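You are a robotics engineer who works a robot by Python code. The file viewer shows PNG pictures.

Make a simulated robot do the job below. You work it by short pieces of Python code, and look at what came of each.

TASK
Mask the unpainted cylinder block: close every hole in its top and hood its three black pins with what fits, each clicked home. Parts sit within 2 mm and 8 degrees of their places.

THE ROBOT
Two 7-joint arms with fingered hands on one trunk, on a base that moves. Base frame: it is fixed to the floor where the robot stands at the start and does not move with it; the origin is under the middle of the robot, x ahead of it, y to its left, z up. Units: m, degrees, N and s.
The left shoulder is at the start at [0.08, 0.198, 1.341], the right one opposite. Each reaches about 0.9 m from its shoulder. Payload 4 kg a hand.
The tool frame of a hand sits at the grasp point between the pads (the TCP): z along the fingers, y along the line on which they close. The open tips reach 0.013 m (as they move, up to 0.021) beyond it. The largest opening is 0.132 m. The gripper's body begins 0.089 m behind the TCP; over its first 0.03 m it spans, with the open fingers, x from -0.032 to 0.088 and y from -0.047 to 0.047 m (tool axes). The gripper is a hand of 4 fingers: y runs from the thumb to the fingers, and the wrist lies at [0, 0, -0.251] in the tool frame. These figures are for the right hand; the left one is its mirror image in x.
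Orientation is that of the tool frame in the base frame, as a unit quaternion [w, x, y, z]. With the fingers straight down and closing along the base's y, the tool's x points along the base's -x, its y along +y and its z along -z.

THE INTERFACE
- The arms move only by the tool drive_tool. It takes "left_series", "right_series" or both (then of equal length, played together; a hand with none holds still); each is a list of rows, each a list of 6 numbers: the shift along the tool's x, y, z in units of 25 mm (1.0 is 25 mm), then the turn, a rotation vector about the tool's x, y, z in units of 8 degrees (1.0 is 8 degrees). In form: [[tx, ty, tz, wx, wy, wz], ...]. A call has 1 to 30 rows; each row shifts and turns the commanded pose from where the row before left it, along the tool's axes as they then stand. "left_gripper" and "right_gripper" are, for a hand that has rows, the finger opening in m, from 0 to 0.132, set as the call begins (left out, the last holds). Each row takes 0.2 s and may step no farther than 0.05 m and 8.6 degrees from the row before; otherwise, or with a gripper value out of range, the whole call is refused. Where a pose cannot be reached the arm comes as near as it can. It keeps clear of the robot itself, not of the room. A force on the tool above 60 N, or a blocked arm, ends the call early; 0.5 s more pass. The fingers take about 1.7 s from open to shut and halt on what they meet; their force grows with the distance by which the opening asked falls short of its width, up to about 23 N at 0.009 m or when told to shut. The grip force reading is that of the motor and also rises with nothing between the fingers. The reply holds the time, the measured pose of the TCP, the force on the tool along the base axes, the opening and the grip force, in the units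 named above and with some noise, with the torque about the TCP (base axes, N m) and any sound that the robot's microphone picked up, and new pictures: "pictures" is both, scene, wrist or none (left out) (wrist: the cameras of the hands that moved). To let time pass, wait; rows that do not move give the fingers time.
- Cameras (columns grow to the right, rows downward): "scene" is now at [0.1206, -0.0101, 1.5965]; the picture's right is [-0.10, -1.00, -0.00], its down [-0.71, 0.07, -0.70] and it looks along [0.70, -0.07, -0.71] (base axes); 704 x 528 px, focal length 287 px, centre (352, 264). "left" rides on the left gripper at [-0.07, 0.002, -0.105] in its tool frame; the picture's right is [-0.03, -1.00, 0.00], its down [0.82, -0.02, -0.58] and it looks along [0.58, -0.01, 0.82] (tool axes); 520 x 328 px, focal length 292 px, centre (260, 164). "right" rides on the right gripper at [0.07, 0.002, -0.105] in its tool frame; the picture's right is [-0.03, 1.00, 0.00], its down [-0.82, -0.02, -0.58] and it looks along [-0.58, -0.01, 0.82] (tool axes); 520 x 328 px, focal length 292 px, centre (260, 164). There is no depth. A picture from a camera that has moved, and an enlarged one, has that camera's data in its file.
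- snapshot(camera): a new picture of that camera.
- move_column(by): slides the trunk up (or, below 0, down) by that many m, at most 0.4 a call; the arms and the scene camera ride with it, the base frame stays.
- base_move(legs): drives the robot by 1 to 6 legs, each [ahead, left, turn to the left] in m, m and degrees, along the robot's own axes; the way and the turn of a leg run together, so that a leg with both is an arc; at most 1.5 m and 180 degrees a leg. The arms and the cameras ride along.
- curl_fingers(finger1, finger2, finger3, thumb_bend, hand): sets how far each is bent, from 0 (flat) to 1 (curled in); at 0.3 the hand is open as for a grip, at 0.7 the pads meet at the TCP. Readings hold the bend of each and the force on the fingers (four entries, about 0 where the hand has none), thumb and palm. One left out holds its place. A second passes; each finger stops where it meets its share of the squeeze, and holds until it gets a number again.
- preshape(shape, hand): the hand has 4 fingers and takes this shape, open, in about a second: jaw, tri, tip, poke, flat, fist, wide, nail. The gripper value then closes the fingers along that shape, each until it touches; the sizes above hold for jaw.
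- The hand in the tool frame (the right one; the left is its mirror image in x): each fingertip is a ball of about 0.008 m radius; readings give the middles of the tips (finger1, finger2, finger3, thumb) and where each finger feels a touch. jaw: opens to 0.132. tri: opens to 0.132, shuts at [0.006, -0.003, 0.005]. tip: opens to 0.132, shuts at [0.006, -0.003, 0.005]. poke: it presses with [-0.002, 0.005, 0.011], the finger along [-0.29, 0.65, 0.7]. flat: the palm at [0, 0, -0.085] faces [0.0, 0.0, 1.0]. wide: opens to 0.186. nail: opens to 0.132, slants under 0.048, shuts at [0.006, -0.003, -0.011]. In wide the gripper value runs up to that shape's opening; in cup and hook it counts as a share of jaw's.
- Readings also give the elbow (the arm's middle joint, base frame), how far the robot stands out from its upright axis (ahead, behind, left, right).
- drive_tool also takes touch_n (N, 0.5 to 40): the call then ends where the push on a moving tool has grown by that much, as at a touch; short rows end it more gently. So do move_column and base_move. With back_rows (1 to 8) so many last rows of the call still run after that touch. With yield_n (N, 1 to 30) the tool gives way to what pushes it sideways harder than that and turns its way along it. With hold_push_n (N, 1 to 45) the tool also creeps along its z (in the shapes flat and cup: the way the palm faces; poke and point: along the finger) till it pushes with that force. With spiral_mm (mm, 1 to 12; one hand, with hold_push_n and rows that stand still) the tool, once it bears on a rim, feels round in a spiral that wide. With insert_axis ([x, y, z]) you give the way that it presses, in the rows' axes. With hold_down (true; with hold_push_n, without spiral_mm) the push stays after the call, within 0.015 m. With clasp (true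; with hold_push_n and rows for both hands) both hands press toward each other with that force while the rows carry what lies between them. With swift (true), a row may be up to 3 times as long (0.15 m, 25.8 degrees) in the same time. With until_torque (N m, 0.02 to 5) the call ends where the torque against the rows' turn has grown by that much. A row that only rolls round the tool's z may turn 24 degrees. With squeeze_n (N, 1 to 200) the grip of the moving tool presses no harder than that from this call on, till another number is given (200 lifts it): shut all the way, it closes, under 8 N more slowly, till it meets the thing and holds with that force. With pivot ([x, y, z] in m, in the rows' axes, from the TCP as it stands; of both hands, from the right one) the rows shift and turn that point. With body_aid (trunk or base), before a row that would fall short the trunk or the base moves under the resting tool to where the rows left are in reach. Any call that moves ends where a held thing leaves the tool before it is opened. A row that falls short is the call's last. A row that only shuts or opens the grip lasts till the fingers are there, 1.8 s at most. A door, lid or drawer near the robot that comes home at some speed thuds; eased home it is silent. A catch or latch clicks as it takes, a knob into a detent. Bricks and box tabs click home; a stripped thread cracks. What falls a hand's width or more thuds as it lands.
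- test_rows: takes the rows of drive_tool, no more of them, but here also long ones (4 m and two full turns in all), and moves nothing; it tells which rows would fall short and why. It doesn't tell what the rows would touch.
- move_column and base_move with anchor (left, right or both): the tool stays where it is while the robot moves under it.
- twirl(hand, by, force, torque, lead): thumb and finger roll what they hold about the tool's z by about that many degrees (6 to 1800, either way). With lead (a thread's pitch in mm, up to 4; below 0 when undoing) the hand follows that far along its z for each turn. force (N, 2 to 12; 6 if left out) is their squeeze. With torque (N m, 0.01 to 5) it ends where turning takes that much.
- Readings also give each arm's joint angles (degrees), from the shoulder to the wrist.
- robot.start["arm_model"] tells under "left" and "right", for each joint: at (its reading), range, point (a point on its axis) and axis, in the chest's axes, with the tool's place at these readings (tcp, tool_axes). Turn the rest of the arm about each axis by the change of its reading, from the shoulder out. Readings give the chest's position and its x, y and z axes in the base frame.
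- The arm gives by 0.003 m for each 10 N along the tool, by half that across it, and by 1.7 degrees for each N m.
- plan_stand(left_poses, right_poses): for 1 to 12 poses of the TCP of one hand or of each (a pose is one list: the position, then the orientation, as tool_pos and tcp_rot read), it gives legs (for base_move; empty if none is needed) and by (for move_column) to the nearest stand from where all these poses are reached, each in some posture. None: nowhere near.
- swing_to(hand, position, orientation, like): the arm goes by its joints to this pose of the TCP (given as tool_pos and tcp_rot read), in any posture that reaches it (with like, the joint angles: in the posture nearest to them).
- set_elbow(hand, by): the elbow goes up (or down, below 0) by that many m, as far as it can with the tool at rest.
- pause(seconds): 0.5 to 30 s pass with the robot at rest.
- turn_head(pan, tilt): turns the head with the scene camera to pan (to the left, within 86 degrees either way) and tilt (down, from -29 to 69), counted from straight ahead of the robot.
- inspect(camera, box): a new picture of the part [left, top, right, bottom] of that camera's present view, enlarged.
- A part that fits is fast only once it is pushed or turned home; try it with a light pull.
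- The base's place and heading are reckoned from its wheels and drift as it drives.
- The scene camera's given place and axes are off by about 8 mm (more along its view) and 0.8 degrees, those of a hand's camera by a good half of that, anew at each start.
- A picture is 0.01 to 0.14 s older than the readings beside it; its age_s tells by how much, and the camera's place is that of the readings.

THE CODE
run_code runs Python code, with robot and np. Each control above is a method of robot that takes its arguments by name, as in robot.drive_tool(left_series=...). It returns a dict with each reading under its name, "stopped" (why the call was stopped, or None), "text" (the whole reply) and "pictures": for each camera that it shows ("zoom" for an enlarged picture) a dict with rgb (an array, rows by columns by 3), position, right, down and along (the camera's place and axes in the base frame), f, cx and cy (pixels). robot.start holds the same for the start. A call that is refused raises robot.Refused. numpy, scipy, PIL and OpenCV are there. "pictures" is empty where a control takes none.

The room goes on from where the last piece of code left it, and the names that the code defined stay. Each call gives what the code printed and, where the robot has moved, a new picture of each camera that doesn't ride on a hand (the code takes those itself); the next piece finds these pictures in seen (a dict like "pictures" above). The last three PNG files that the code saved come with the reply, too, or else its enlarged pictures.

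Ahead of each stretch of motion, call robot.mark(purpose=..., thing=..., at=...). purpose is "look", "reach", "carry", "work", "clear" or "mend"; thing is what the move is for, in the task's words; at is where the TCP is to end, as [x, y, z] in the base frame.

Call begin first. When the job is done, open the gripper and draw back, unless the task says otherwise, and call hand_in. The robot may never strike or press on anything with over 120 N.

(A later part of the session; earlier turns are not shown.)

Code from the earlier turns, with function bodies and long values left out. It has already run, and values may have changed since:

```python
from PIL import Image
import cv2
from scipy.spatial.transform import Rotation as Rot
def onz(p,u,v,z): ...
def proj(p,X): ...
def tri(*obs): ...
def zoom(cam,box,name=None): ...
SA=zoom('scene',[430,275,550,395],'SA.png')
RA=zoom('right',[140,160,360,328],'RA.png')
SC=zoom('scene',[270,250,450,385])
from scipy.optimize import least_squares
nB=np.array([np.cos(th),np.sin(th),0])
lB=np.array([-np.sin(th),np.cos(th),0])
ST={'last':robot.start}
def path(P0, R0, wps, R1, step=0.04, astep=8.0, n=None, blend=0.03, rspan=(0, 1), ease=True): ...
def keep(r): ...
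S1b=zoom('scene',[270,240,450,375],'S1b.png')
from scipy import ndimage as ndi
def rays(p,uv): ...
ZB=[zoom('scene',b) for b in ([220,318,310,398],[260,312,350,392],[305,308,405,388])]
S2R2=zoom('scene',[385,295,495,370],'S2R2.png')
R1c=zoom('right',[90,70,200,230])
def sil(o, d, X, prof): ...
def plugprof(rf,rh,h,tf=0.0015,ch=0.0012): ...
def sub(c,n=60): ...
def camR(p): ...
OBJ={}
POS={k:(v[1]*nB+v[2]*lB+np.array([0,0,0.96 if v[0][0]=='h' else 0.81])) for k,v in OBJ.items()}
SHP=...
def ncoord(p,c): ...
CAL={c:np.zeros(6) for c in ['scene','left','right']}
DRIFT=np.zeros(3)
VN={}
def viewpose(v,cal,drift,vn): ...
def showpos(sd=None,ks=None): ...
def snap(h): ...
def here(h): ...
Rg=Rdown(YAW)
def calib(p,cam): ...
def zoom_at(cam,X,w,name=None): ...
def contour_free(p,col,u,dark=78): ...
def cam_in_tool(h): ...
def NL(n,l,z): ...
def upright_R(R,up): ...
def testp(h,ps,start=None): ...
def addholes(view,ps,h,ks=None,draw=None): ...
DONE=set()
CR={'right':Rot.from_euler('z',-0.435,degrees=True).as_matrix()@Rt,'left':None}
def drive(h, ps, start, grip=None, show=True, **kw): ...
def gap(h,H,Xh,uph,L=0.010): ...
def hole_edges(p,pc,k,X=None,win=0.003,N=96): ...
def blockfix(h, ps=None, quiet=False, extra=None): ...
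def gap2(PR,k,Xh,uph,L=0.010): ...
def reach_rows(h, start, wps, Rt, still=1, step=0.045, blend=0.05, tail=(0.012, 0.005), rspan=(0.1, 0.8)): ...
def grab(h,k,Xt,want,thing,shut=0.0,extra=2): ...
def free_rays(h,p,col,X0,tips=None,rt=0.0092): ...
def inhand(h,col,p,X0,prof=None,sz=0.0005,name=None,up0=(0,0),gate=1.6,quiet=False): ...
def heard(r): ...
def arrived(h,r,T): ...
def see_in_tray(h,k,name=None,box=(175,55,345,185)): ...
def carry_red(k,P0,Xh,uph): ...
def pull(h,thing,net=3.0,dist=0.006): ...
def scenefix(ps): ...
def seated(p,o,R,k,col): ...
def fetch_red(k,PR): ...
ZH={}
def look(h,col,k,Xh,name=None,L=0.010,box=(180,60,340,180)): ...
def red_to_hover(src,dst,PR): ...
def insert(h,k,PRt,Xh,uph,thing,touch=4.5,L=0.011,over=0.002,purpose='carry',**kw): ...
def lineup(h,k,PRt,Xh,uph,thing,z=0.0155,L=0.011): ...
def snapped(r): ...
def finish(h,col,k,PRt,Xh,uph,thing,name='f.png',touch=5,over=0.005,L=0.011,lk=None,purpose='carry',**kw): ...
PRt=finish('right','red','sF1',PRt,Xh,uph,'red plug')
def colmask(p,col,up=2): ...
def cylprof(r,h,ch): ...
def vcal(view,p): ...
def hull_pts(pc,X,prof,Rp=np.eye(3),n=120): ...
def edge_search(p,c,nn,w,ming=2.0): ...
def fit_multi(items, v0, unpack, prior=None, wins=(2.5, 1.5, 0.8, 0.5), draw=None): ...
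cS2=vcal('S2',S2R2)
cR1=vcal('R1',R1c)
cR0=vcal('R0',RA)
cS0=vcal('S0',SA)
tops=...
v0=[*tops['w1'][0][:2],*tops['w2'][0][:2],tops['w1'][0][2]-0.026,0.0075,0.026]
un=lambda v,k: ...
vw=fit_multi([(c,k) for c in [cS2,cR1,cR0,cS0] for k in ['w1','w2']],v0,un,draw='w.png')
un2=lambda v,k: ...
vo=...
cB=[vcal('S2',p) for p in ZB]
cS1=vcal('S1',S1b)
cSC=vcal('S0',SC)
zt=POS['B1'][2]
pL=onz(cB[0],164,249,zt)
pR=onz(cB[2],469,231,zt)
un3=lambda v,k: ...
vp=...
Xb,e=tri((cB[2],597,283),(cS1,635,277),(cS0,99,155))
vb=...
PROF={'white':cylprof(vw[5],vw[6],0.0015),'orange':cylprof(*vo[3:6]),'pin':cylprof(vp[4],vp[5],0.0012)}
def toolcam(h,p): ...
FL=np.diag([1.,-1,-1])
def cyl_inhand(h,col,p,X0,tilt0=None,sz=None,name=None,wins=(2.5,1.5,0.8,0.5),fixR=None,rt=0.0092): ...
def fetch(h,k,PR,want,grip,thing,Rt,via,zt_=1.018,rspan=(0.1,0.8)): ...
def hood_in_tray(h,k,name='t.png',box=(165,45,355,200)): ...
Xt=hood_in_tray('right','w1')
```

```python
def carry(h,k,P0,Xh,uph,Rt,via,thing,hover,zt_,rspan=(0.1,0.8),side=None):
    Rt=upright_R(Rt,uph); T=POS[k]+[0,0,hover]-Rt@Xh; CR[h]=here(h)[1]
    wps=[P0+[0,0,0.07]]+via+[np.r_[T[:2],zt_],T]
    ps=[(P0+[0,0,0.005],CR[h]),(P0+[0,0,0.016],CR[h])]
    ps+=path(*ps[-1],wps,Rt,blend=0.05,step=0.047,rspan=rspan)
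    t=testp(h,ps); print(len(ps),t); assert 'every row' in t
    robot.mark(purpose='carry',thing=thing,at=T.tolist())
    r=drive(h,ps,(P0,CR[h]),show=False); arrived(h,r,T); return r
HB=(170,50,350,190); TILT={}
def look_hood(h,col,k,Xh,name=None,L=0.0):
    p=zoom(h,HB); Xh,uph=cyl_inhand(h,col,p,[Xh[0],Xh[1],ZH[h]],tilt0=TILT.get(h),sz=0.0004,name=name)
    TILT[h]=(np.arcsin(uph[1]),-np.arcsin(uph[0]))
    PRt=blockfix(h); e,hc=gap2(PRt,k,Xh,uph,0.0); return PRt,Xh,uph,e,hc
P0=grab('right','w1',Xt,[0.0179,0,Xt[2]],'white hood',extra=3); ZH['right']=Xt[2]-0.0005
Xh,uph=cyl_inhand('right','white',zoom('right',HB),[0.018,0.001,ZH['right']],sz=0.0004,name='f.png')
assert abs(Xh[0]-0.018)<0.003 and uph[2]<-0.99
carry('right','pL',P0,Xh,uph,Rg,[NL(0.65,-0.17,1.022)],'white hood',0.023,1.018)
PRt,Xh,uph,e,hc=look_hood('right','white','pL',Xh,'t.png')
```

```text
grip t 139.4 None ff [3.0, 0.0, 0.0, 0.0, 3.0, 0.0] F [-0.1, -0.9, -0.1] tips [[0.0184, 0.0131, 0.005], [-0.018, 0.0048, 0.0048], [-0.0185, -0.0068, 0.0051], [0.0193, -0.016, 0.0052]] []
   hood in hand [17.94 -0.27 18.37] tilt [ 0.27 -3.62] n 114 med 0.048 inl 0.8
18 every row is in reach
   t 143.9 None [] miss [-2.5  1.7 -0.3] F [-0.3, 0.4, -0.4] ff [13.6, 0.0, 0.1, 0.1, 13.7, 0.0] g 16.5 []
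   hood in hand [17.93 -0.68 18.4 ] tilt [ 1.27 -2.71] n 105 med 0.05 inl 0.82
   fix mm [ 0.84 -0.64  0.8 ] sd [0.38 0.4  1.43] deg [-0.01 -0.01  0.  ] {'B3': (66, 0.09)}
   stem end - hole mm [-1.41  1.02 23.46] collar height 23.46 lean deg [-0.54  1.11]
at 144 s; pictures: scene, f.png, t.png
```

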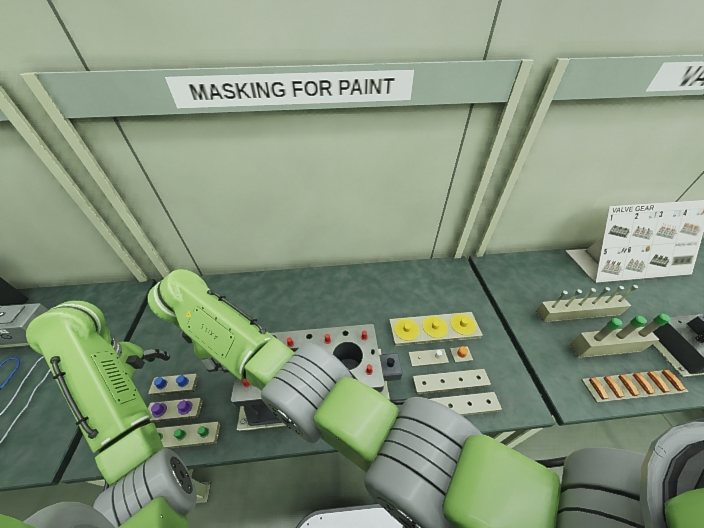

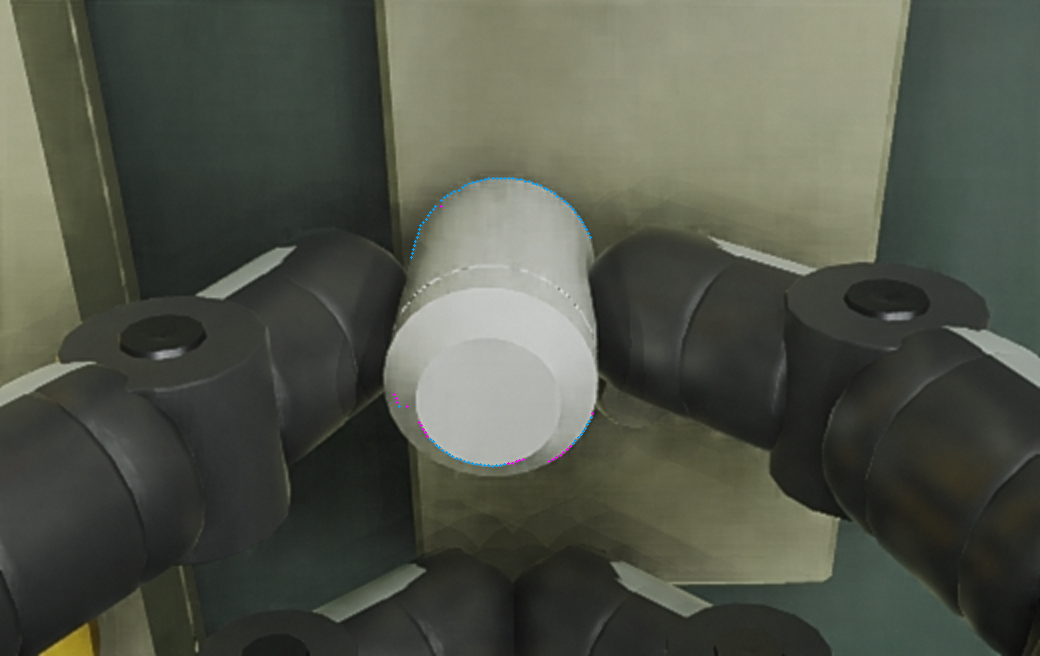

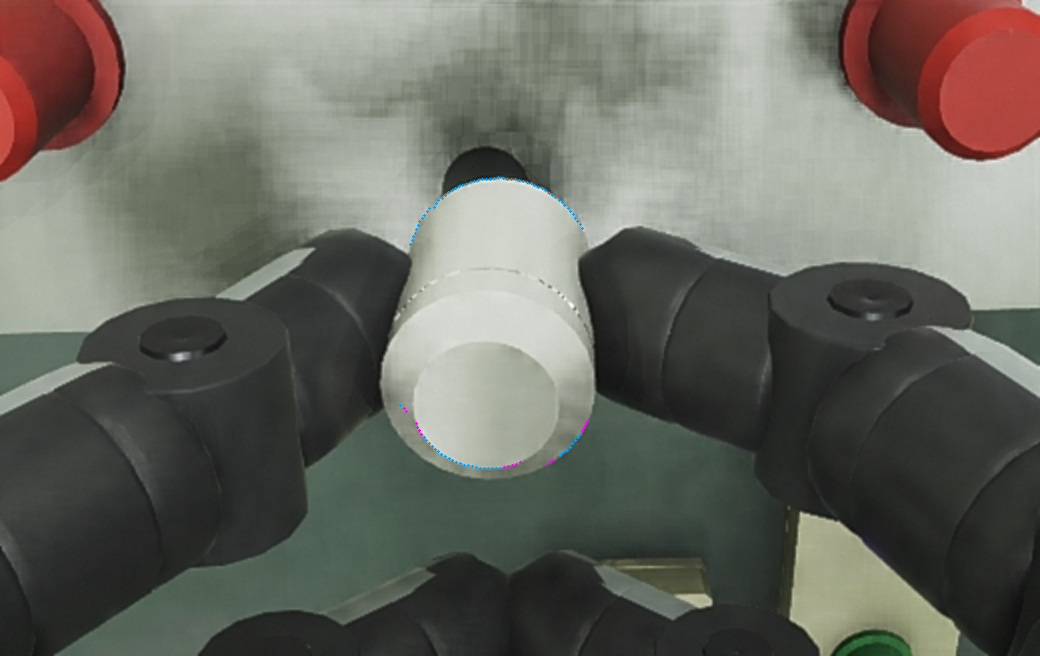

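```python
PROF['white']=cylprof(vw[5],0.0278,0.003)
def edge_search(p,c,nn,w,ming=2.0,wt=2.5):
    im=np.asarray(p['rgb']).astype(float); H,W=im.shape[:2]
    im=np.concatenate([im*0.6,(im[...,1:2]-im[...,2:3])*2.5],-1); im=cv2.GaussianBlur(im,(0,0),0.8)
    ss=np.arange(-w-2,w+2.01,0.125); pts=c[:,None,:]+ss[None,:,None]*nn[:,None,:]
    prof=np.stack([ndi.map_coordinates(im[...,k],[pts[...,1]-0.5,pts[...,0]-0.5],order=1,mode='nearest') for k in range(4)],-1)
    gr=np.linalg.norm(np.gradient(ndi.gaussian_filter1d(prof,4,axis=1),axis=1),axis=2)*8
    gw=gr*np.exp(-0.5*(ss/(w*wt))**2)[None]; i=np.argmax(gw[:,16:-16],1)+16
    q=c+nn*ss[i][:,None]; ok=(gr[np.arange(len(c)),i]>ming)&(i>16)&(i<len(ss)-17)&(q.min(1)>2)&(q[:,0]<W-2)&(q[:,1]<H-2)
    return q,ok
PLACED={k:'red' for k in DONE}
def blockfix(h,quiet=False,plugs=True):
    full=snap(h); pf=calib(full,h); E=[]
    def vis(X,m):
        dep=(X-pf['position'])@pf['along']
        if dep<0.05: return False
        u=proj(pf,X); rp=m*292/dep
        return -rp<u[0]<520+rp and -rp<u[1]<328+rp
    for k in [k for k in OBJ if OBJ[k][0] in('hs','hm','hl','hb') and k not in DONE]:
        r0=SHP[OBJ[k][0]][0]
        if not vis(POS[k],r0): continue
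        p=full if r0>0.02 else zoom_at(h,POS[k],130)
        X,pts=hole_edges(p,calib(p,h),k)
        if X is None or len(pts)<16 or np.linalg.norm(X-POS[k])>0.005: continue
        E.append((k,ncoord(p,pts),np.array([[0,r0]]),0.25 if r0>0.02 else 0.12))
    if plugs:
      for k,col in PLACED.items():
        if col not in SHP or not vis(POS[k]+[0,0,0.01],0.0) or np.linalg.norm(POS[k]-pf['position'])>0.24: continue
        p=full if col=='yellow' else zoom_at(h,POS[k]+[0,0,0.012],150); pc=calib(p,h); u=proj(pc,POS[k]+[0,0,0.012])
        m=colmask(p,col,2); iu=(int(np.clip(u[1]*2,0,m.shape[0]-1)),int(np.clip(u[0]*2,0,m.shape[1]-1)))
        if not m[iu]: continue
        c,_=contour_free(p,col,u,0); c=c[(c.min(1)>3)&(c[:,0]<p['rgb'].shape[1]-3)&(c[:,1]<p['rgb'].shape[0]-3)]
        if len(c)<60: continue
        c=sub(c,min(150,len(c))); d=rays(pc,c); prof=plugprof(*SHP[col]); v=POS[k][:2]
        for g_,fs in [(4,0.5),(1.2,0.15)]:
            dd=d[np.abs(sil(pc['position'],d,[*v,POS[k][2]],prof))<g_/1000]
            if len(dd)<30: break
            v=least_squares(lambda v:sil(pc['position'],dd,[*v,POS[k][2]],prof)*1000,v,x_scale=0.001,loss='cauchy',f_scale=fs).x
        ok=np.abs(sil(pc['position'],d,[*v,POS[k][2]],prof))<0.0004
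        if ok.sum()>70 and np.linalg.norm(v-POS[k][:2])<0.005: E.append((k,ncoord(p,c[ok]),prof,0.2))
    o0=pf['position']; R0_=camR(pf)
    def res(v,k,nc,prof):
        R=Rot.from_rotvec(v[3:]).as_matrix()@R0_; return sil(o0+v[:3],nc@R.T,POS[k],prof)*1000
    def f(v): return np.concatenate([res(v,k,nc,pr)/s/np.sqrt(max(1,len(nc)/12)) for k,nc,pr,s in E]+[v[:3]/0.0015,v[3:]/np.radians(0.15)])
    s=least_squares(f,np.zeros(6),x_scale=[0.001]*3+[0.002]*3,loss='soft_l1',f_scale=1.0); v=s.x
    sdv=np.sqrt(np.diag(np.linalg.inv(s.jac.T@s.jac)))
    R=Rot.from_rotvec(v[3:]).as_matrix()@R0_; o=o0+v[:3]; ot,Rt_=cam_in_tool(h); Rtool=R@Rt_.T; Ptool=o-Rtool@ot
    if not quiet: print('   fix mm',(v[:3]*1000).round(2),'sd',(sdv[:3]*1000).round(2),'deg',np.degrees(v[3:]).round(2),{k:round(float(np.sqrt(np.mean(res(v,k,nc,pr)**2))),2) for k,nc,pr,_ in E})
    return Ptool,Rtool
def worldcam(h,p,PR):
    o,Rc=cam_in_tool(h); Rw=PR[1]@Rc; q=dict(p); q['position']=PR[0]+PR[1]@o; q['right'],q['down'],q['along']=Rw[:,0],Rw[:,1],Rw[:,2]; return q
def pin_check(h,k,PR,prof,name=None):
    p=zoom_at(h,POS[k],90); pc=worldcam(h,p,PR); X=POS[k].copy(); g=np.asarray(p['rgb']).astype(float).mean(2); ppm=pc['f']/0.15/1000
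    for w in [2,1,0.5]:
        c,nn=hull_pts(pc,X,prof,n=240); q,ok=edge_search(p,c,nn,w*ppm)
        gi=ndi.map_coordinates(g,[(q-nn*5)[:,1],(q-nn*5)[:,0]],order=1); go_=ndi.map_coordinates(g,[(q+nn*5)[:,1],(q+nn*5)[:,0]],order=1)
        ok&=(gi<45)&(go_>gi+12); d=rays(pc,q[ok])
        if ok.sum()<10: print('   pin not seen'); return None
        X[:2]=least_squares(lambda v:sil(pc['position'],d,[*v,X[2]],prof)*1000,X[:2],x_scale=0.001,loss='cauchy',f_scale=w/4).x
    if name:
        im=cv2.resize(np.asarray(p['rgb']).astype(np.uint8),None,fx=2,fy=2)
        for a in q[ok]: cv2.circle(im,(int(a[0]*2),int(a[1]*2)),1,(0,255,255),-1)
        Image.fromarray(im).save(name)
    print('   pin seen at',((X-POS[k])*1000).round(2),'from',ok.sum(),'points'); return X
TILT={}
PRt,Xh,uph,e,hc=look_hood('right','white','pL',Xh,'t.png'); pin_check('right','pL',PRt,PROF['pin'],'f.png')
```

```text
hood in hand [17.93 -0.67 18.4 ] tilt [ 1.28 -2.66] n 104 med 0.048 inl 0.81
   fix mm [ 0.78 -0.77  1.15] sd [0.39 0.34 0.19] deg [ 0.   -0.01 -0.04] {'B3': 0.1, 'sF4': 0.09, 'sB4': 0.09}
   stem end - hole mm [-1.45  0.91 23.82] collar height 23.82 lean deg [-0.53  1.15]
   pin seen at [-0.08 -0.17  0.  ] from 68 points
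at 144 s; pictures: t.png, f.png
```

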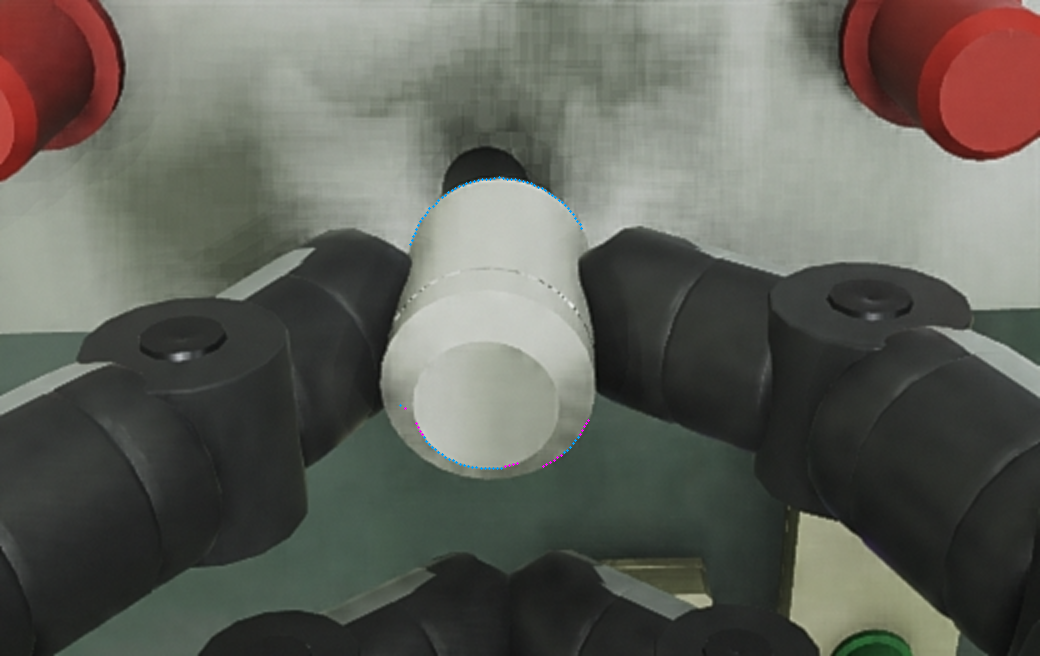

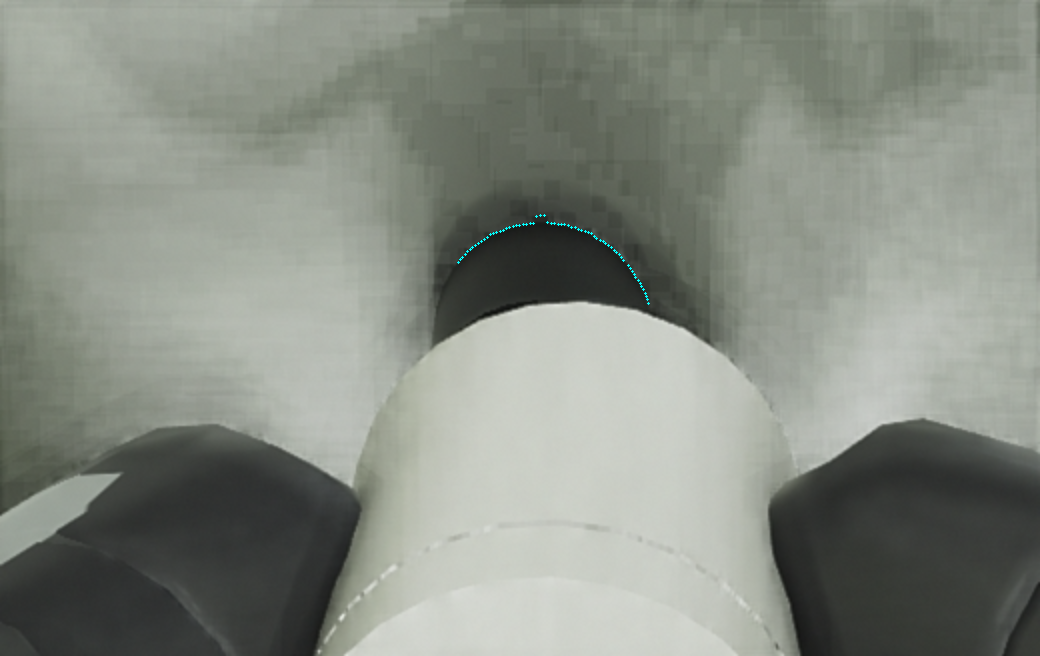

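```python
p=zoom('right',HB)
for wins in [(2.5,),(2.5,2.5),(3.5,2.5,1.5),(3.5,2.5,1.5,0.8,0.5)]:
    cyl_inhand('right','white',p,[0.0179,-0.0007,0.0184],sz=0.0004,wins=wins,name='d%d.png'%len(wins))
```

```text
hood in hand [17.93 -0.68 18.31] tilt [ 1.05 -3.29] n 114 med 0.065 inl 0.61
   hood in hand [17.93 -0.66 18.31] tilt [ 1.02 -3.3 ] n 113 med 0.062 inl 0.62
   hood in hand [17.92 -0.66 18.36] tilt [ 1.08 -3.23] n 113 med 0.061 inl 0.64
   hood in hand [17.93 -0.68 18.41] tilt [ 1.23 -2.74] n 104 med 0.053 inl 0.81
at 144 s; pictures: d2.png, d3.png, d5.png
```

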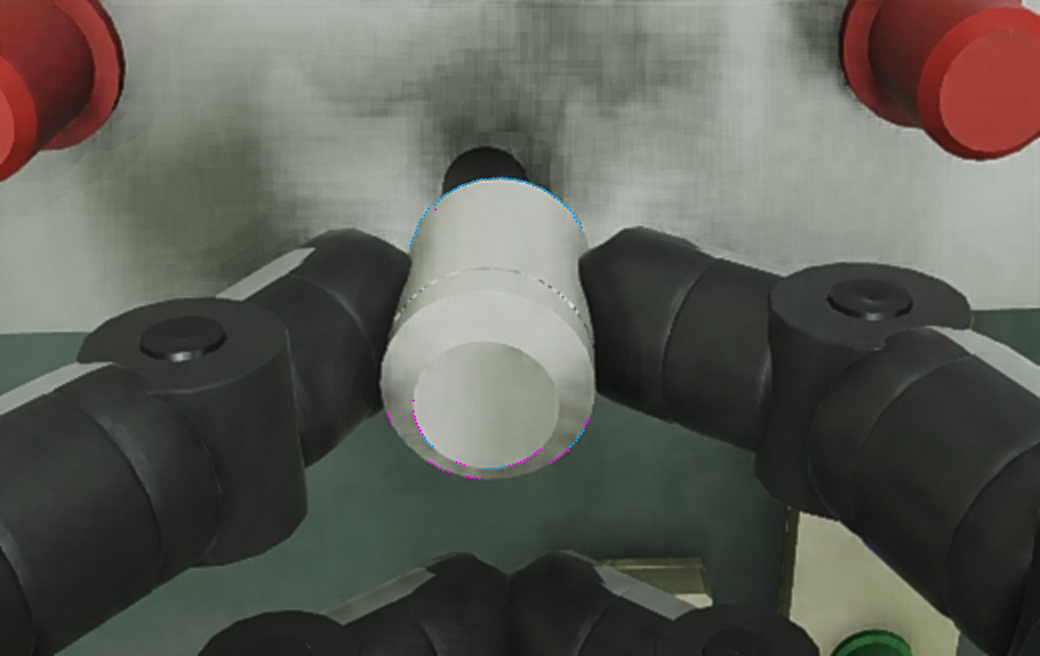

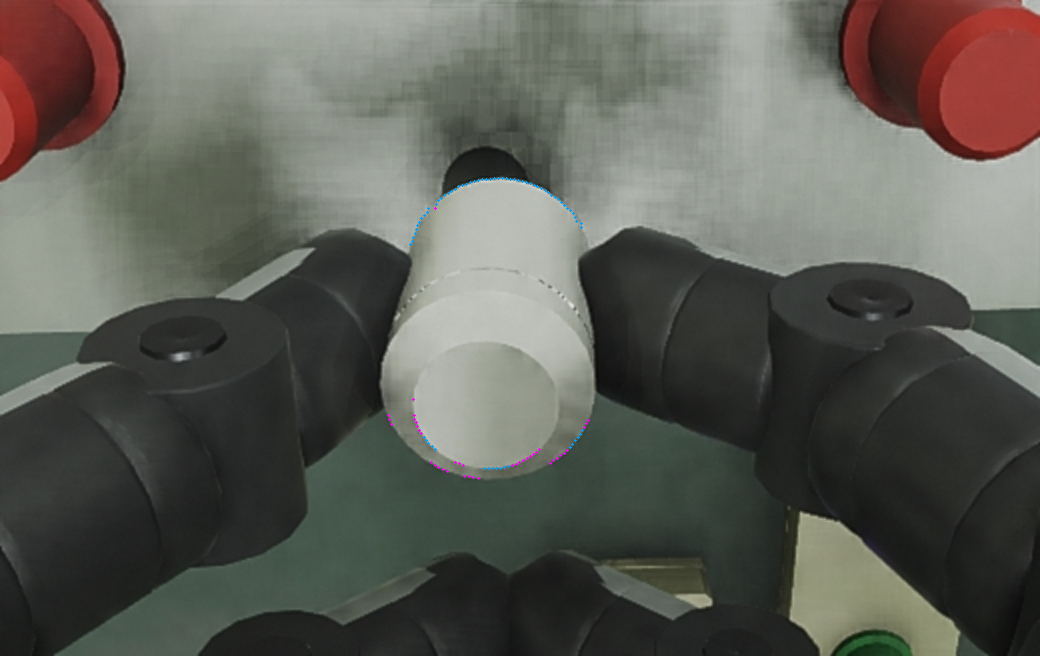

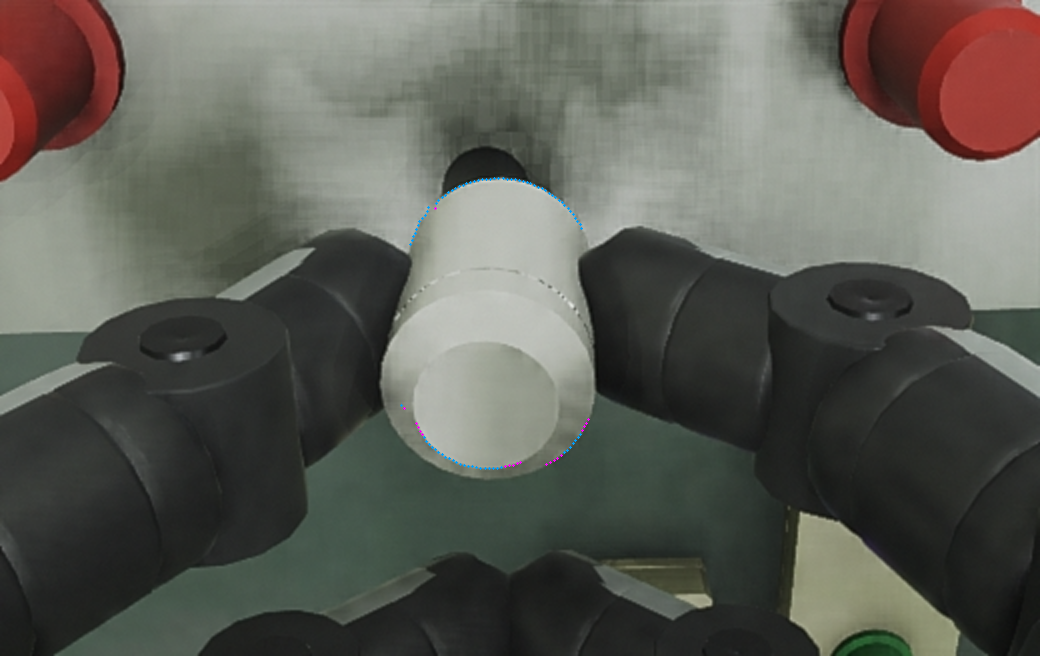

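```python
def edge_search(p,c,nn,w,ming=2.0,wt=2.5,outer=None):
    im=np.asarray(p['rgb']).astype(float); H,W=im.shape[:2]
    im=np.concatenate([im*0.6,(im[...,1:2]-im[...,2:3])*2.5],-1); im=cv2.GaussianBlur(im,(0,0),0.8)
    ss=np.arange(-w-2,w+2.01,0.125); pts=c[:,None,:]+ss[None,:,None]*nn[:,None,:]
    prof=np.stack([ndi.map_coordinates(im[...,k],[pts[...,1]-0.5,pts[...,0]-0.5],order=1,mode='nearest') for k in range(4)],-1)
    gr=np.linalg.norm(np.gradient(ndi.gaussian_filter1d(prof,4,axis=1),axis=1),axis=2)*8
    gw=gr*np.exp(-0.5*(ss/(w*wt))**2)[None]; i=np.argmax(gw[:,16:-16],1)+16
    if outer is not None:
        for j in np.where(outer)[0]:
            g=gr[j]; pk=[t for t in range(17,len(g)-17) if g[t]>=g[t-1] and g[t]>g[t+1] and g[t]>0.4*g[16:-16].max()]
            if pk: i[j]=pk[-1]
    q=c+nn*ss[i][:,None]; ok=(gr[np.arange(len(c)),i]>ming)&(i>16)&(i<len(ss)-17)&(q.min(1)>2)&(q[:,0]<W-2)&(q[:,1]<H-2)
    return q,ok
def cyl_inhand(h,col,p,X0,tilt0=None,sz=None,name=None,wins=(2.5,1.5,0.8,0.5),fixR=None,rt=0.0088):
    prof=PROF[col]; pc=toolcam(h,p); o=pc['position']; v=np.array([*X0,*(tilt0 if tilt0 is not None else (0,0))],float)
    RP=lambda v:(fixR if fixR is not None else Rot.from_rotvec([v[3],v[4],0]).as_matrix()@FL)
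    res=lambda v,d:sil(RP(v).T@(o-v[:3]),d@RP(v),np.zeros(3),prof)*1000
    ppm=pc['f']/0.125/1000
    for w in wins:
        c,nn=hull_pts(pc,v[:3],prof,RP(v),n=200); q,ok=edge_search(p,c,nn,max(1.5,w*ppm),ming=1.5,outer=nn[:,1]>0.2)
        d=rays(pc,c); dn=d/np.linalg.norm(d,axis=1)[:,None]; near=np.ones(len(c),bool)
        for t in ST['last'][h+'_fingertips']:
            t=np.array(t); s=np.sign(t[1])
            for k in [0,0.004]: near&=np.linalg.norm(np.cross(t+[0,s*k*0.4,-k*0.9]-o,dn),axis=1)>rt
        ok&=near|(nn[:,1]>0.1)
        q=q[ok]; d=rays(pc,q)
        f=lambda v:np.r_[res(v,d),[(v[2]-X0[2])/sz*0.08 if sz else 0]*25,v[3:]*(10 if fixR is not None else 0.5)]
        v=least_squares(f,v,x_scale=[0.001]*3+[0.03]*2,loss='cauchy',f_scale=max(0.12,w/4)).x
    e=res(v,d); up=RP(v)[:,2]
    if name:
        im=cv2.resize(np.asarray(p['rgb']).astype(np.uint8),None,fx=2,fy=2,interpolation=cv2.INTER_CUBIC)
        for a,b in zip(q,e): cv2.circle(im,(int(a[0]*2),int(a[1]*2)),1,(0,160,255) if abs(b)<0.2 else (255,0,255),-1)
        Image.fromarray(im).save(name)
    print('   hood in hand',(v[:3]*1000).round(2),'tilt',np.degrees(v[3:]).round(2),'n',len(e),'med',np.median(np.abs(e)).round(3),'inl',(np.abs(e)<0.2).mean().round(2))
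    return v[:3],up
TILT={}
PRt,Xh,uph,e,hc=look_hood('right','white','pL',Xh,'t.png')
```

```text
hood in hand [18.1  -0.57 18.37] tilt [-1.74  0.58] n 127 med 0.024 inl 0.99
   fix mm [ 0.79 -0.77  1.15] sd [0.39 0.34 0.19] deg [ 0.   -0.01 -0.04] {'B3': 0.09, 'sF4': 0.09, 'sB4': 0.1}
   stem end - hole mm [-1.59  0.77 23.86] collar height 23.86 lean deg [3.26 3.43]
at 144 s; pictures: t.png
```

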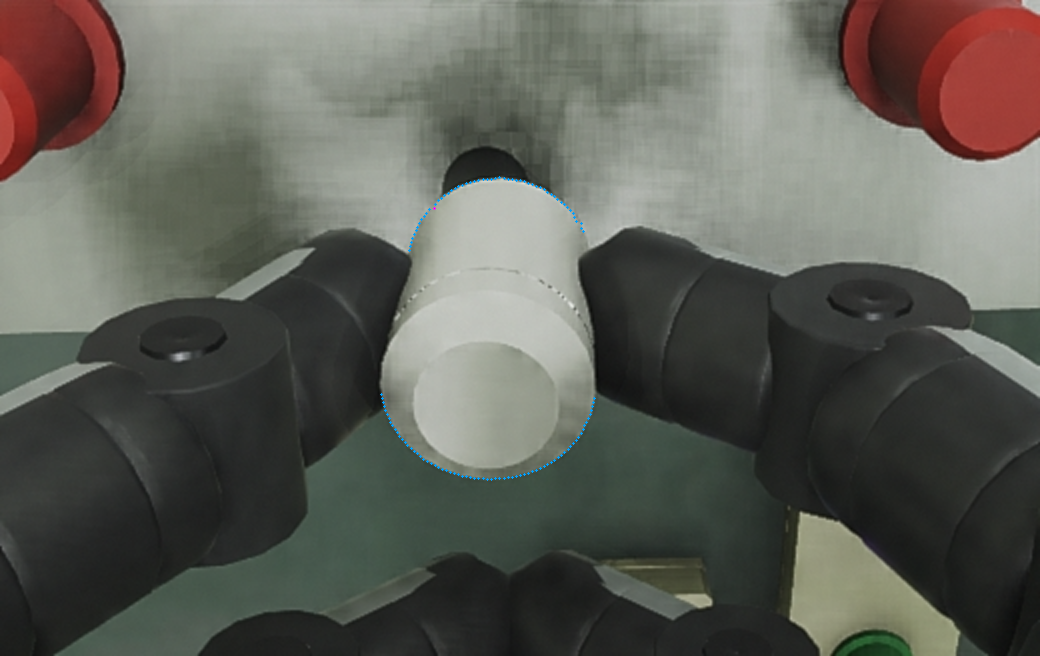

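```python
def insert(h,k,PRt,Xh,uph,thing,touch=4.5,L=0.011,Lc=None,over=0.002,purpose='carry',**kw):
    Lc=L if Lc is None else Lc
    P,R=PRt; Rc=CR[h]; Rn=upright_R(R,uph); dR=Rn@R.T
    if np.degrees(np.linalg.norm(Rot.from_matrix(dR).as_rotvec()))<1.5: Rn=R; dR=np.eye(3)
    hc=(P+R@Xh-POS[k])[2]; end=Xh-uph*L
    def at(z): return POS[k]+[0,0,z-L]-Rn@end
    z1=max(hc-0.002,Lc+0.002) if hc>Lc+0.002 else hc+0.001
    zs=[z1]+list(np.linspace(z1-0.0015,0.0045,max(2,int(np.ceil((z1-0.006)/0.0036))+1)))+list(np.arange(0.0025,-over-1e-4,-0.0015))+[-over]
    ps=[(at(z),dR@Rc) for z in zs]
    robot.mark(purpose=purpose,thing=thing,at=at(0).tolist())
    r=drive(h,ps,(P,Rc),touch_n=touch,show=False,**kw)
    print('   insert t',r['time_s'],len(ps),'rows;',(r['stopped'] or 'None')[:18],heard(r),'F',r[h+'_ft_force'],'ff',r[h+'_finger forces'])
    return r
def finish(h,col,k,PRt,Xh,uph,thing,name='f.png',touch=5,over=0.005,L=0.011,Lc=None,lk=None,purpose='carry',**kw):
    lk=lk or look; Lc=L if Lc is None else Lc
    e,hc=gap2(PRt,k,Xh,uph,L); lean=np.degrees(np.arccos(min(1,(PRt[1]@uph)[2])))
    if (np.linalg.norm(e[:2])>0.002 or lean>3) and hc>Lc+0.0045:
        lineup(h,k,PRt,Xh,uph,thing,z=Lc+0.0045,L=L); PRt,Xh,uph,e,hc=lk(h,col,k,Xh,name,L=L); ST['st']=(PRt,Xh,uph,e,hc)
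    for i in range(3):
        r=insert(h,k,PRt,Xh,uph,thing,touch=touch,over=over,L=L,Lc=Lc,purpose=purpose if i==0 else 'mend',**kw)
        PRt,Xh,uph,e,hc=lk(h,col,k,Xh,name,L=L); ST['st']=(PRt,Xh,uph,e,hc)
        if snapped(r) or not (r['stopped'] and hc>0.005 and 0.0007<np.linalg.norm(e[:2])<0.004): break
    assert snapped(r) and hc<0.0028, 'not home'
    r=pull(h,thing); PRt,Xh,uph,e,hc2=lk(h,col,k,Xh,name,L=L); ST['st']=(PRt,Xh,uph,e,hc2)
    assert r['stopped'] and not heard(r) and hc2<0.0028 and hc2-hc<0.0012, 'pull failed'
    DONE.add(k); PLACED[k]=col; return PRt
PRt=finish('right','white','pL',PRt,Xh,uph,'white hood',L=0.0,Lc=0.0135,lk=look_hood)
```

```text
stem end - hole mm [-1.59  0.77 23.86] collar height 23.86 lean deg [3.26 3.43]
   hood in hand [18.08 -0.57 18.37] tilt [-1.65  0.52] n 127 med 0.024 inl 0.98
   fix mm [-1.02  0.62  1.23] sd [0.37 0.35 0.19] deg [0.04 0.   0.02] {'B3': 0.09, 'sF4': 0.12, 'sB4': 0.1}
   stem end - hole mm [ 0.69 -1.95 18.78] collar height 18.78 lean deg [-0.12  0.07]
   insert t 148.1 12 rows; stopped in row 11  ['heard: snap'] F [-1.7, -3.1, 0.3] ff [15.0, 0.0, 0.0, 0.1, 14.0, 0.1]
   hood in hand [18.62  0.02 18.36] tilt [-1.79  0.91] n 128 med 0.023 inl 1.0
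   fix mm [ 0.1  -0.34  0.83] sd [0.32 0.29 0.17] deg [ 0.01  0.   -0.04] {'B3': 0.07, 'sF4': 0.11, 'sB4': 0.11}
   stem end - hole mm [ 0.17  0.38 -0.6 ] collar height -0.6 lean deg [0.18 0.46]
   pull t 149.4 f0 0.3 stopped in row 4 (right hand): the force on the tool changed by as much as was asked; the commanded pose now lies on the row's line, as far along as the tool got ['heard: pop'] F [0.5, 0.1, 0.9] []
   hood in hand [18.17 -0.3  18.38] tilt [-0.91  0.65] n 124 med 0.024 inl 0.99
   fix mm [-0.58 -0.14  0.21] sd [0.34 0.29 0.17] deg [ 0.02  0.03 -0.14] {'B3': 0.08, 'sF4': 0.12, 'sB4': 0.1}
   stem end - hole mm [ 0.2  -0.09  0.69] collar height 0.69 lean deg [-0.78  0.34]
Traceback (most recent call last):
  File "code61", line 28, in <module>
    PRt=finish('right','white','pL',PRt,Xh,uph,'white hood',L=0.0,Lc=0.0135,lk=look_hood)
  File "code61", line 26, in finish
    assert r['stopped'] and not heard(r) and hc2<0.0028 and hc2-hc<0.0012, 'pull failed'
           ^^^^^^^^^^^^^^^^^^^^^^^^^^^^^^^^^^^^^^^^^^^^^^^^^^^^^^^^^^^^^^
AssertionError: pull failed
at 149 s; pictures: scene, f.png
```

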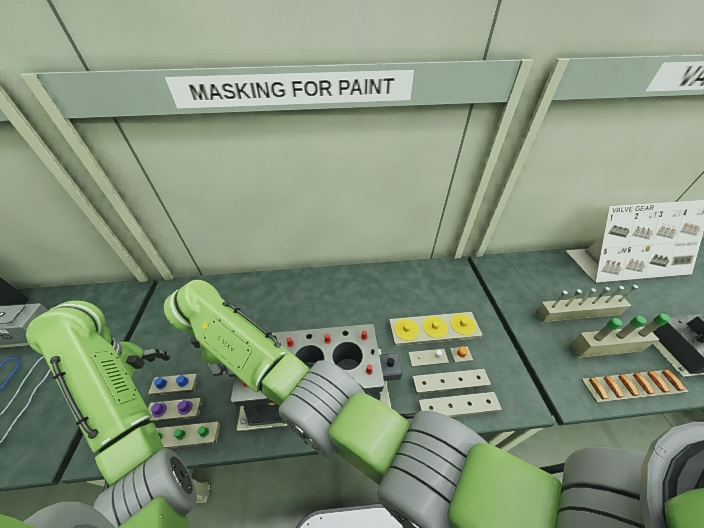

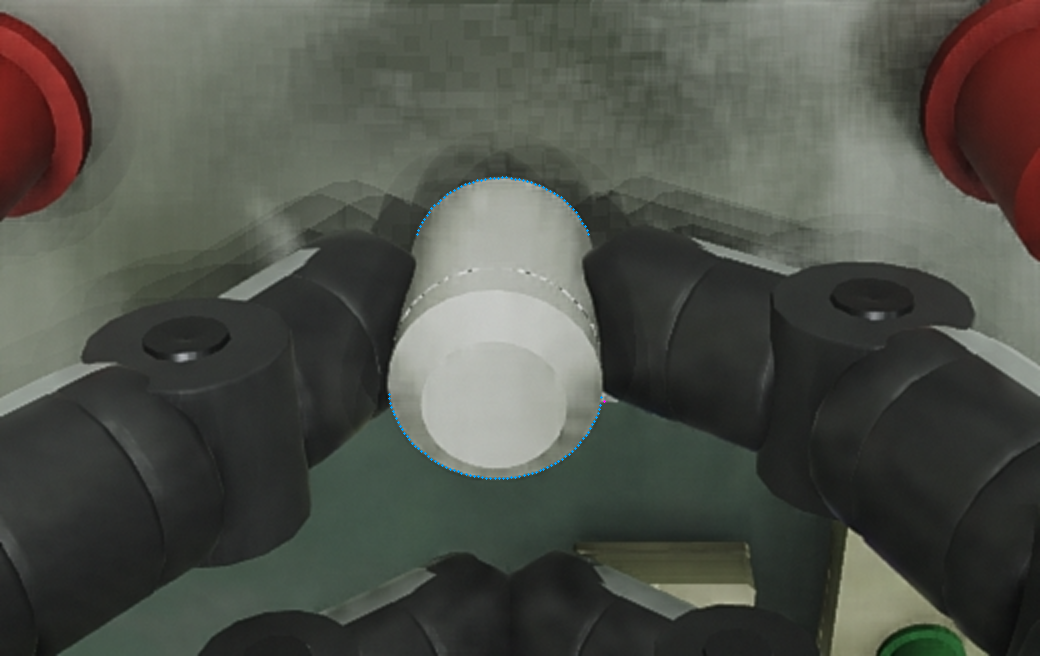

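```python
PRt,Xh,uph,e,hc=ST['st']; P,R=PRt; Rc=CR['right']
robot.mark(purpose='mend',thing='white hood',at=(P+[0,0,0.015]).tolist())
r=drive('right',[(P+[0,0,z],Rc) for z in [0.004,0.011,0.015]],(P,Rc),show=False); print(r['stopped'],heard(r),r['right_ft_force'])
PRt,Xh,uph,e,hc=look_hood('right','white','pL',Xh,'t.png')
r=insert('right','pL',PRt,Xh,uph,'white hood',touch=9,over=0.008,L=0.0,Lc=0.0135,purpose='mend')
PRt,Xh,uph,e,hc=look_hood('right','white','pL',Xh,'f.png')
```

```text
None [] [-0.7, 0.4, -0.6]
   hood in hand [18.24 -0.35 18.37] tilt [-0.66  0.64] n 124 med 0.023 inl 0.99
   fix mm [-0.08 -0.13  0.03] sd [0.36 0.32 0.18] deg [ 0.    0.01 -0.05] {'B3': 0.1, 'sF4': 0.12, 'sB4': 0.1}
   stem end - hole mm [-0.34  1.72 15.21] collar height 15.21 lean deg [-1.08  0.32]
   insert t 153.4 14 rows; None ['heard: snap'] F [-2.0, 0.7, 8.6] ff [17.0, 0.0, 0.0, 0.0, 14.8, 0.1]
   hood in hand [17.72  0.29 18.34] tilt [-2.06  2.08] n 122 med 0.024 inl 1.0
   fix mm [-0.26  0.11 -0.37] sd [0.32 0.29 0.17] deg [ 0.01 -0.   -0.03] {'B3': 0.07, 'sF4': 0.13, 'sB4': 0.1}
   stem end - hole mm [ 0.31  0.65 -1.52] collar height -1.52 lean deg [0.6  1.39]
at 153 s; pictures: scene, t.png, f.png
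```

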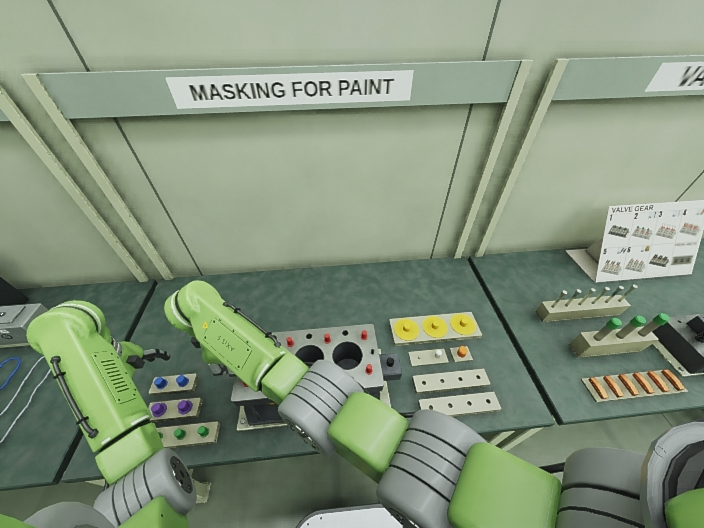

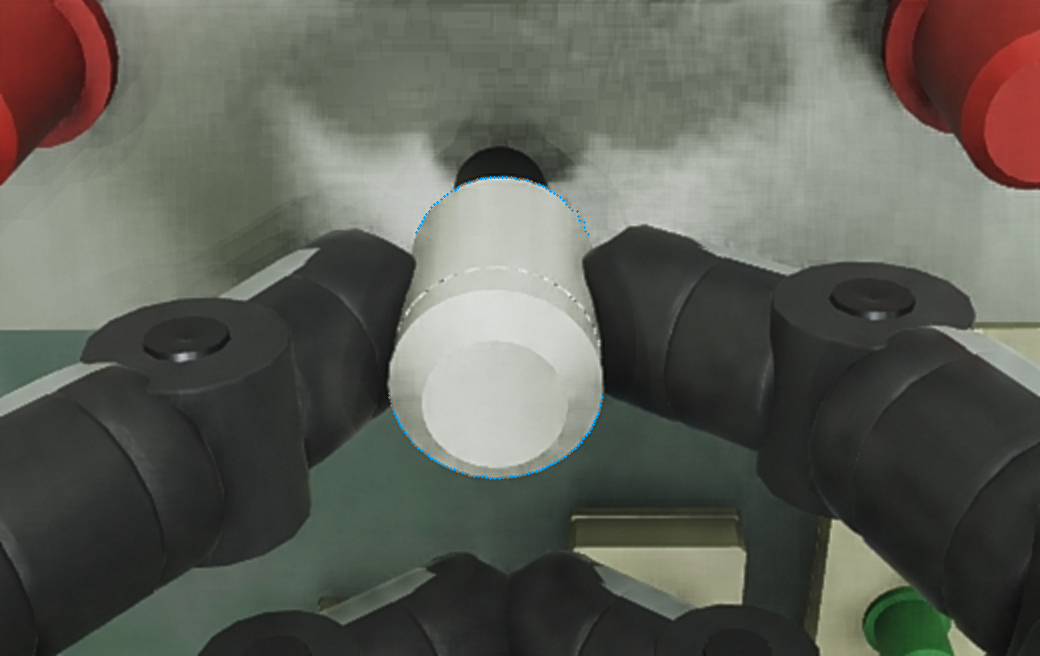

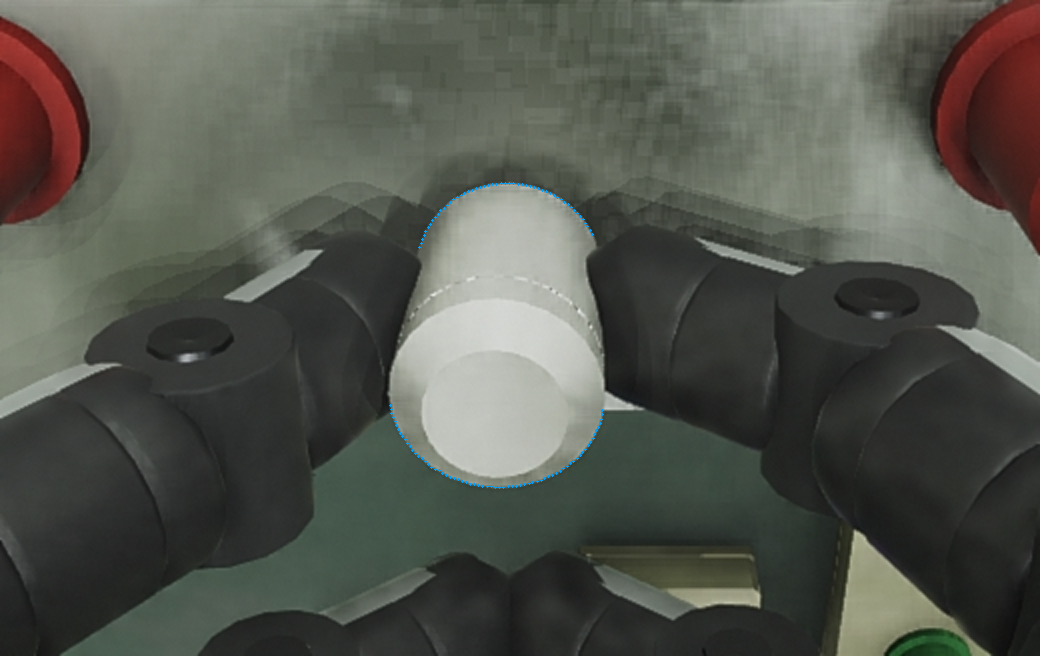

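```python
def pull(h,thing,net=2.7,dist=0.006):
    P,R=here(h); Rc=CR[h]; f0=max(0,ST['last'][h+'_ft_force'][2])
    z0=0.0007*f0; zs=list(np.linspace(0,z0,int(np.ceil(z0/0.002))+1)[1:]) if f0>1.5 else []
    zs+=list(np.arange((zs[-1] if zs else 0)+0.0009,z0+dist+0.0004*f0,0.0009)); zs+=zs[-1:]
    ps=[(P+[0,0,z],Rc) for z in zs]
    robot.mark(purpose='work',thing=thing,at=(P+[0,0,0.002]).tolist())
    r=drive(h,ps,(P,Rc),touch_n=net+f0,show=False)
    print('   pull t',r['time_s'],'f0',f0,len(ps),'rows',(r['stopped'] or 'None')[:18],heard(r),'F',r[h+'_ft_force'],[l for l in r['text'].split('\n') if h+'_mean' in l])
    return r
r=pull('right','white hood'); PRt,Xh,uph,e,hc=look_hood('right','white','pL',Xh,'f.png')
```

```text
pull t 156.6 f0 8.6 15 rows None ['heard: pop'] F [-1.9, 1.0, -1.1] []
   hood in hand [17.73  0.27 18.4 ] tilt [-0.58 -1.7 ] n 132 med 0.022 inl 0.99
   fix mm [ 0.39 -0.33  0.03] sd [0.34 0.31 0.17] deg [-0.01 -0.01 -0.03] {'B3': 0.07, 'sF4': 0.13, 'sB4': 0.1}
   stem end - hole mm [0.53 0.01 7.08] collar height 7.08 lean deg [-1.66 -1.97]
at 157 s; pictures: scene, f.png
```

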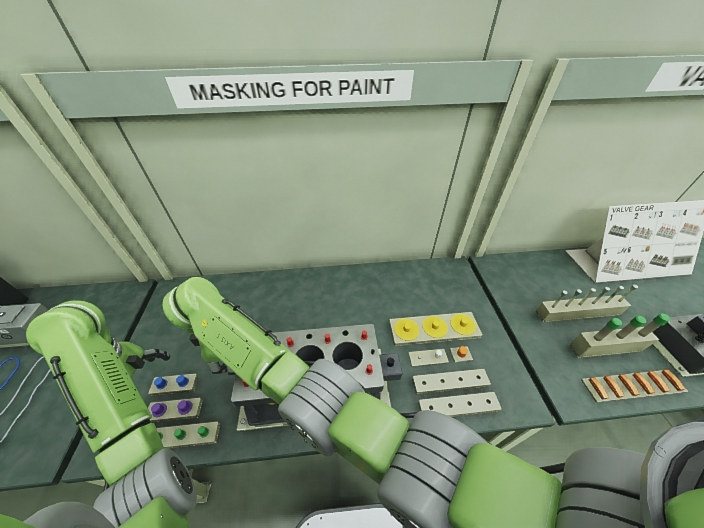

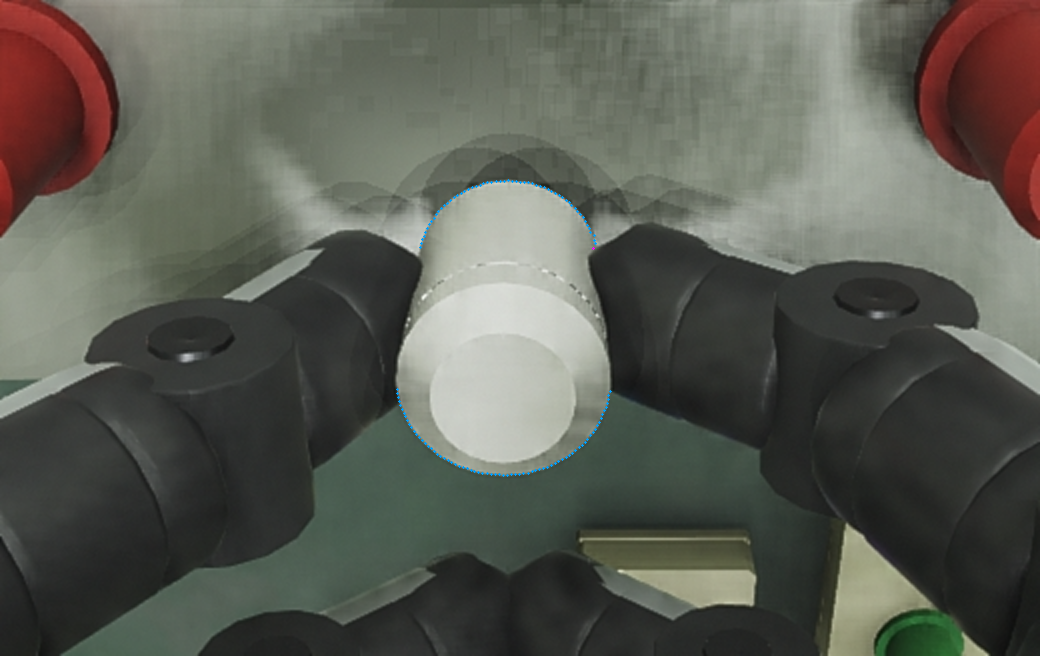

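```python
def reseat(h,k,PRt,Xh,uph,thing,touch=5,over=0.005,L=0.0):
    P,R=PRt; Rc=CR[h]; Rn=upright_R(R,uph); dR=Rn@R.T; hc=(P+R@Xh-POS[k])[2]; end=Xh-uph*L
    zs=list(np.arange(hc-0.001,-over,-0.0016))+[-over]*2
    ps=[(POS[k]+[0,0,z-L]-Rn@end,dR@Rc) for z in zs]
    robot.mark(purpose='mend',thing=thing,at=(POS[k]-Rn@Xh).tolist())
    r=drive(h,ps,(P,Rc),touch_n=touch,show=False)
    print('   reseat t',r['time_s'],len(ps),'rows;',(r['stopped'] or 'None')[:18],heard(r),'F',r[h+'_ft_force']); return r
def tug(h,thing,dz=0.002,hold=3):
    P,R=here(h); Rc=CR[h]
    ps=[(P+[0,0,dz/2],Rc)]+[(P+[0,0,dz],Rc)]*(1+hold)
    robot.mark(purpose='work',thing=thing,at=(P+[0,0,dz]).tolist())
    r=drive(h,ps,(P,Rc),show=False)
    mf=[l for l in r['text'].split('\n') if h+'_mean' in l]
    print('   tug t',r['time_s'],r['stopped'],heard(r),'F',r[h+'_ft_force'],mf); return r
r=reseat('right','pL',PRt,Xh,uph,'white hood')
PRt,Xh,uph,e,hc=look_hood('right','white','pL',Xh,'t.png')
assert snapped(r)
r=tug('right','white hood',0.002); PRt,Xh,uph,e,hc=look_hood('right','white','pL',Xh,'f.png')
```

```text
reseat t 158.9 9 rows; stopped in row 9 ( ['heard: snap'] F [-0.4, 2.2, 1.4]
   hood in hand [17.52  0.3  18.37] tilt [-0.8  -1.45] n 133 med 0.018 inl 0.99
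   fix mm [ 0.23 -0.26 -0.12] sd [0.34 0.29 0.16] deg [ 0.   -0.03  0.02] {'B3': 0.08, 'sF4': 0.13, 'sB4': 0.1}
   stem end - hole mm [ 0.13  0.34 -0.55] collar height -0.55 lean deg [0.28 0.32]
   tug t 160.0 None [] F [-0.7, -0.7, -1.3] ['right_mean force: [-1.43, -0.03, -1.29]']
   hood in hand [17.9   0.34 18.38] tilt [-0.81 -1.88] n 133 med 0.023 inl 0.98
   fix mm [ 0.21 -0.24 -0.1 ] sd [0.35 0.29 0.16] deg [ 0.01 -0.04  0.03] {'B3': 0.1, 'sF4': 0.11, 'sB4': 0.1}
   stem end - hole mm [ 0.08  0.23 -0.07] collar height -0.07 lean deg [ 0.17 -0.15]
at 160 s; pictures: scene, t.png, f.png
```

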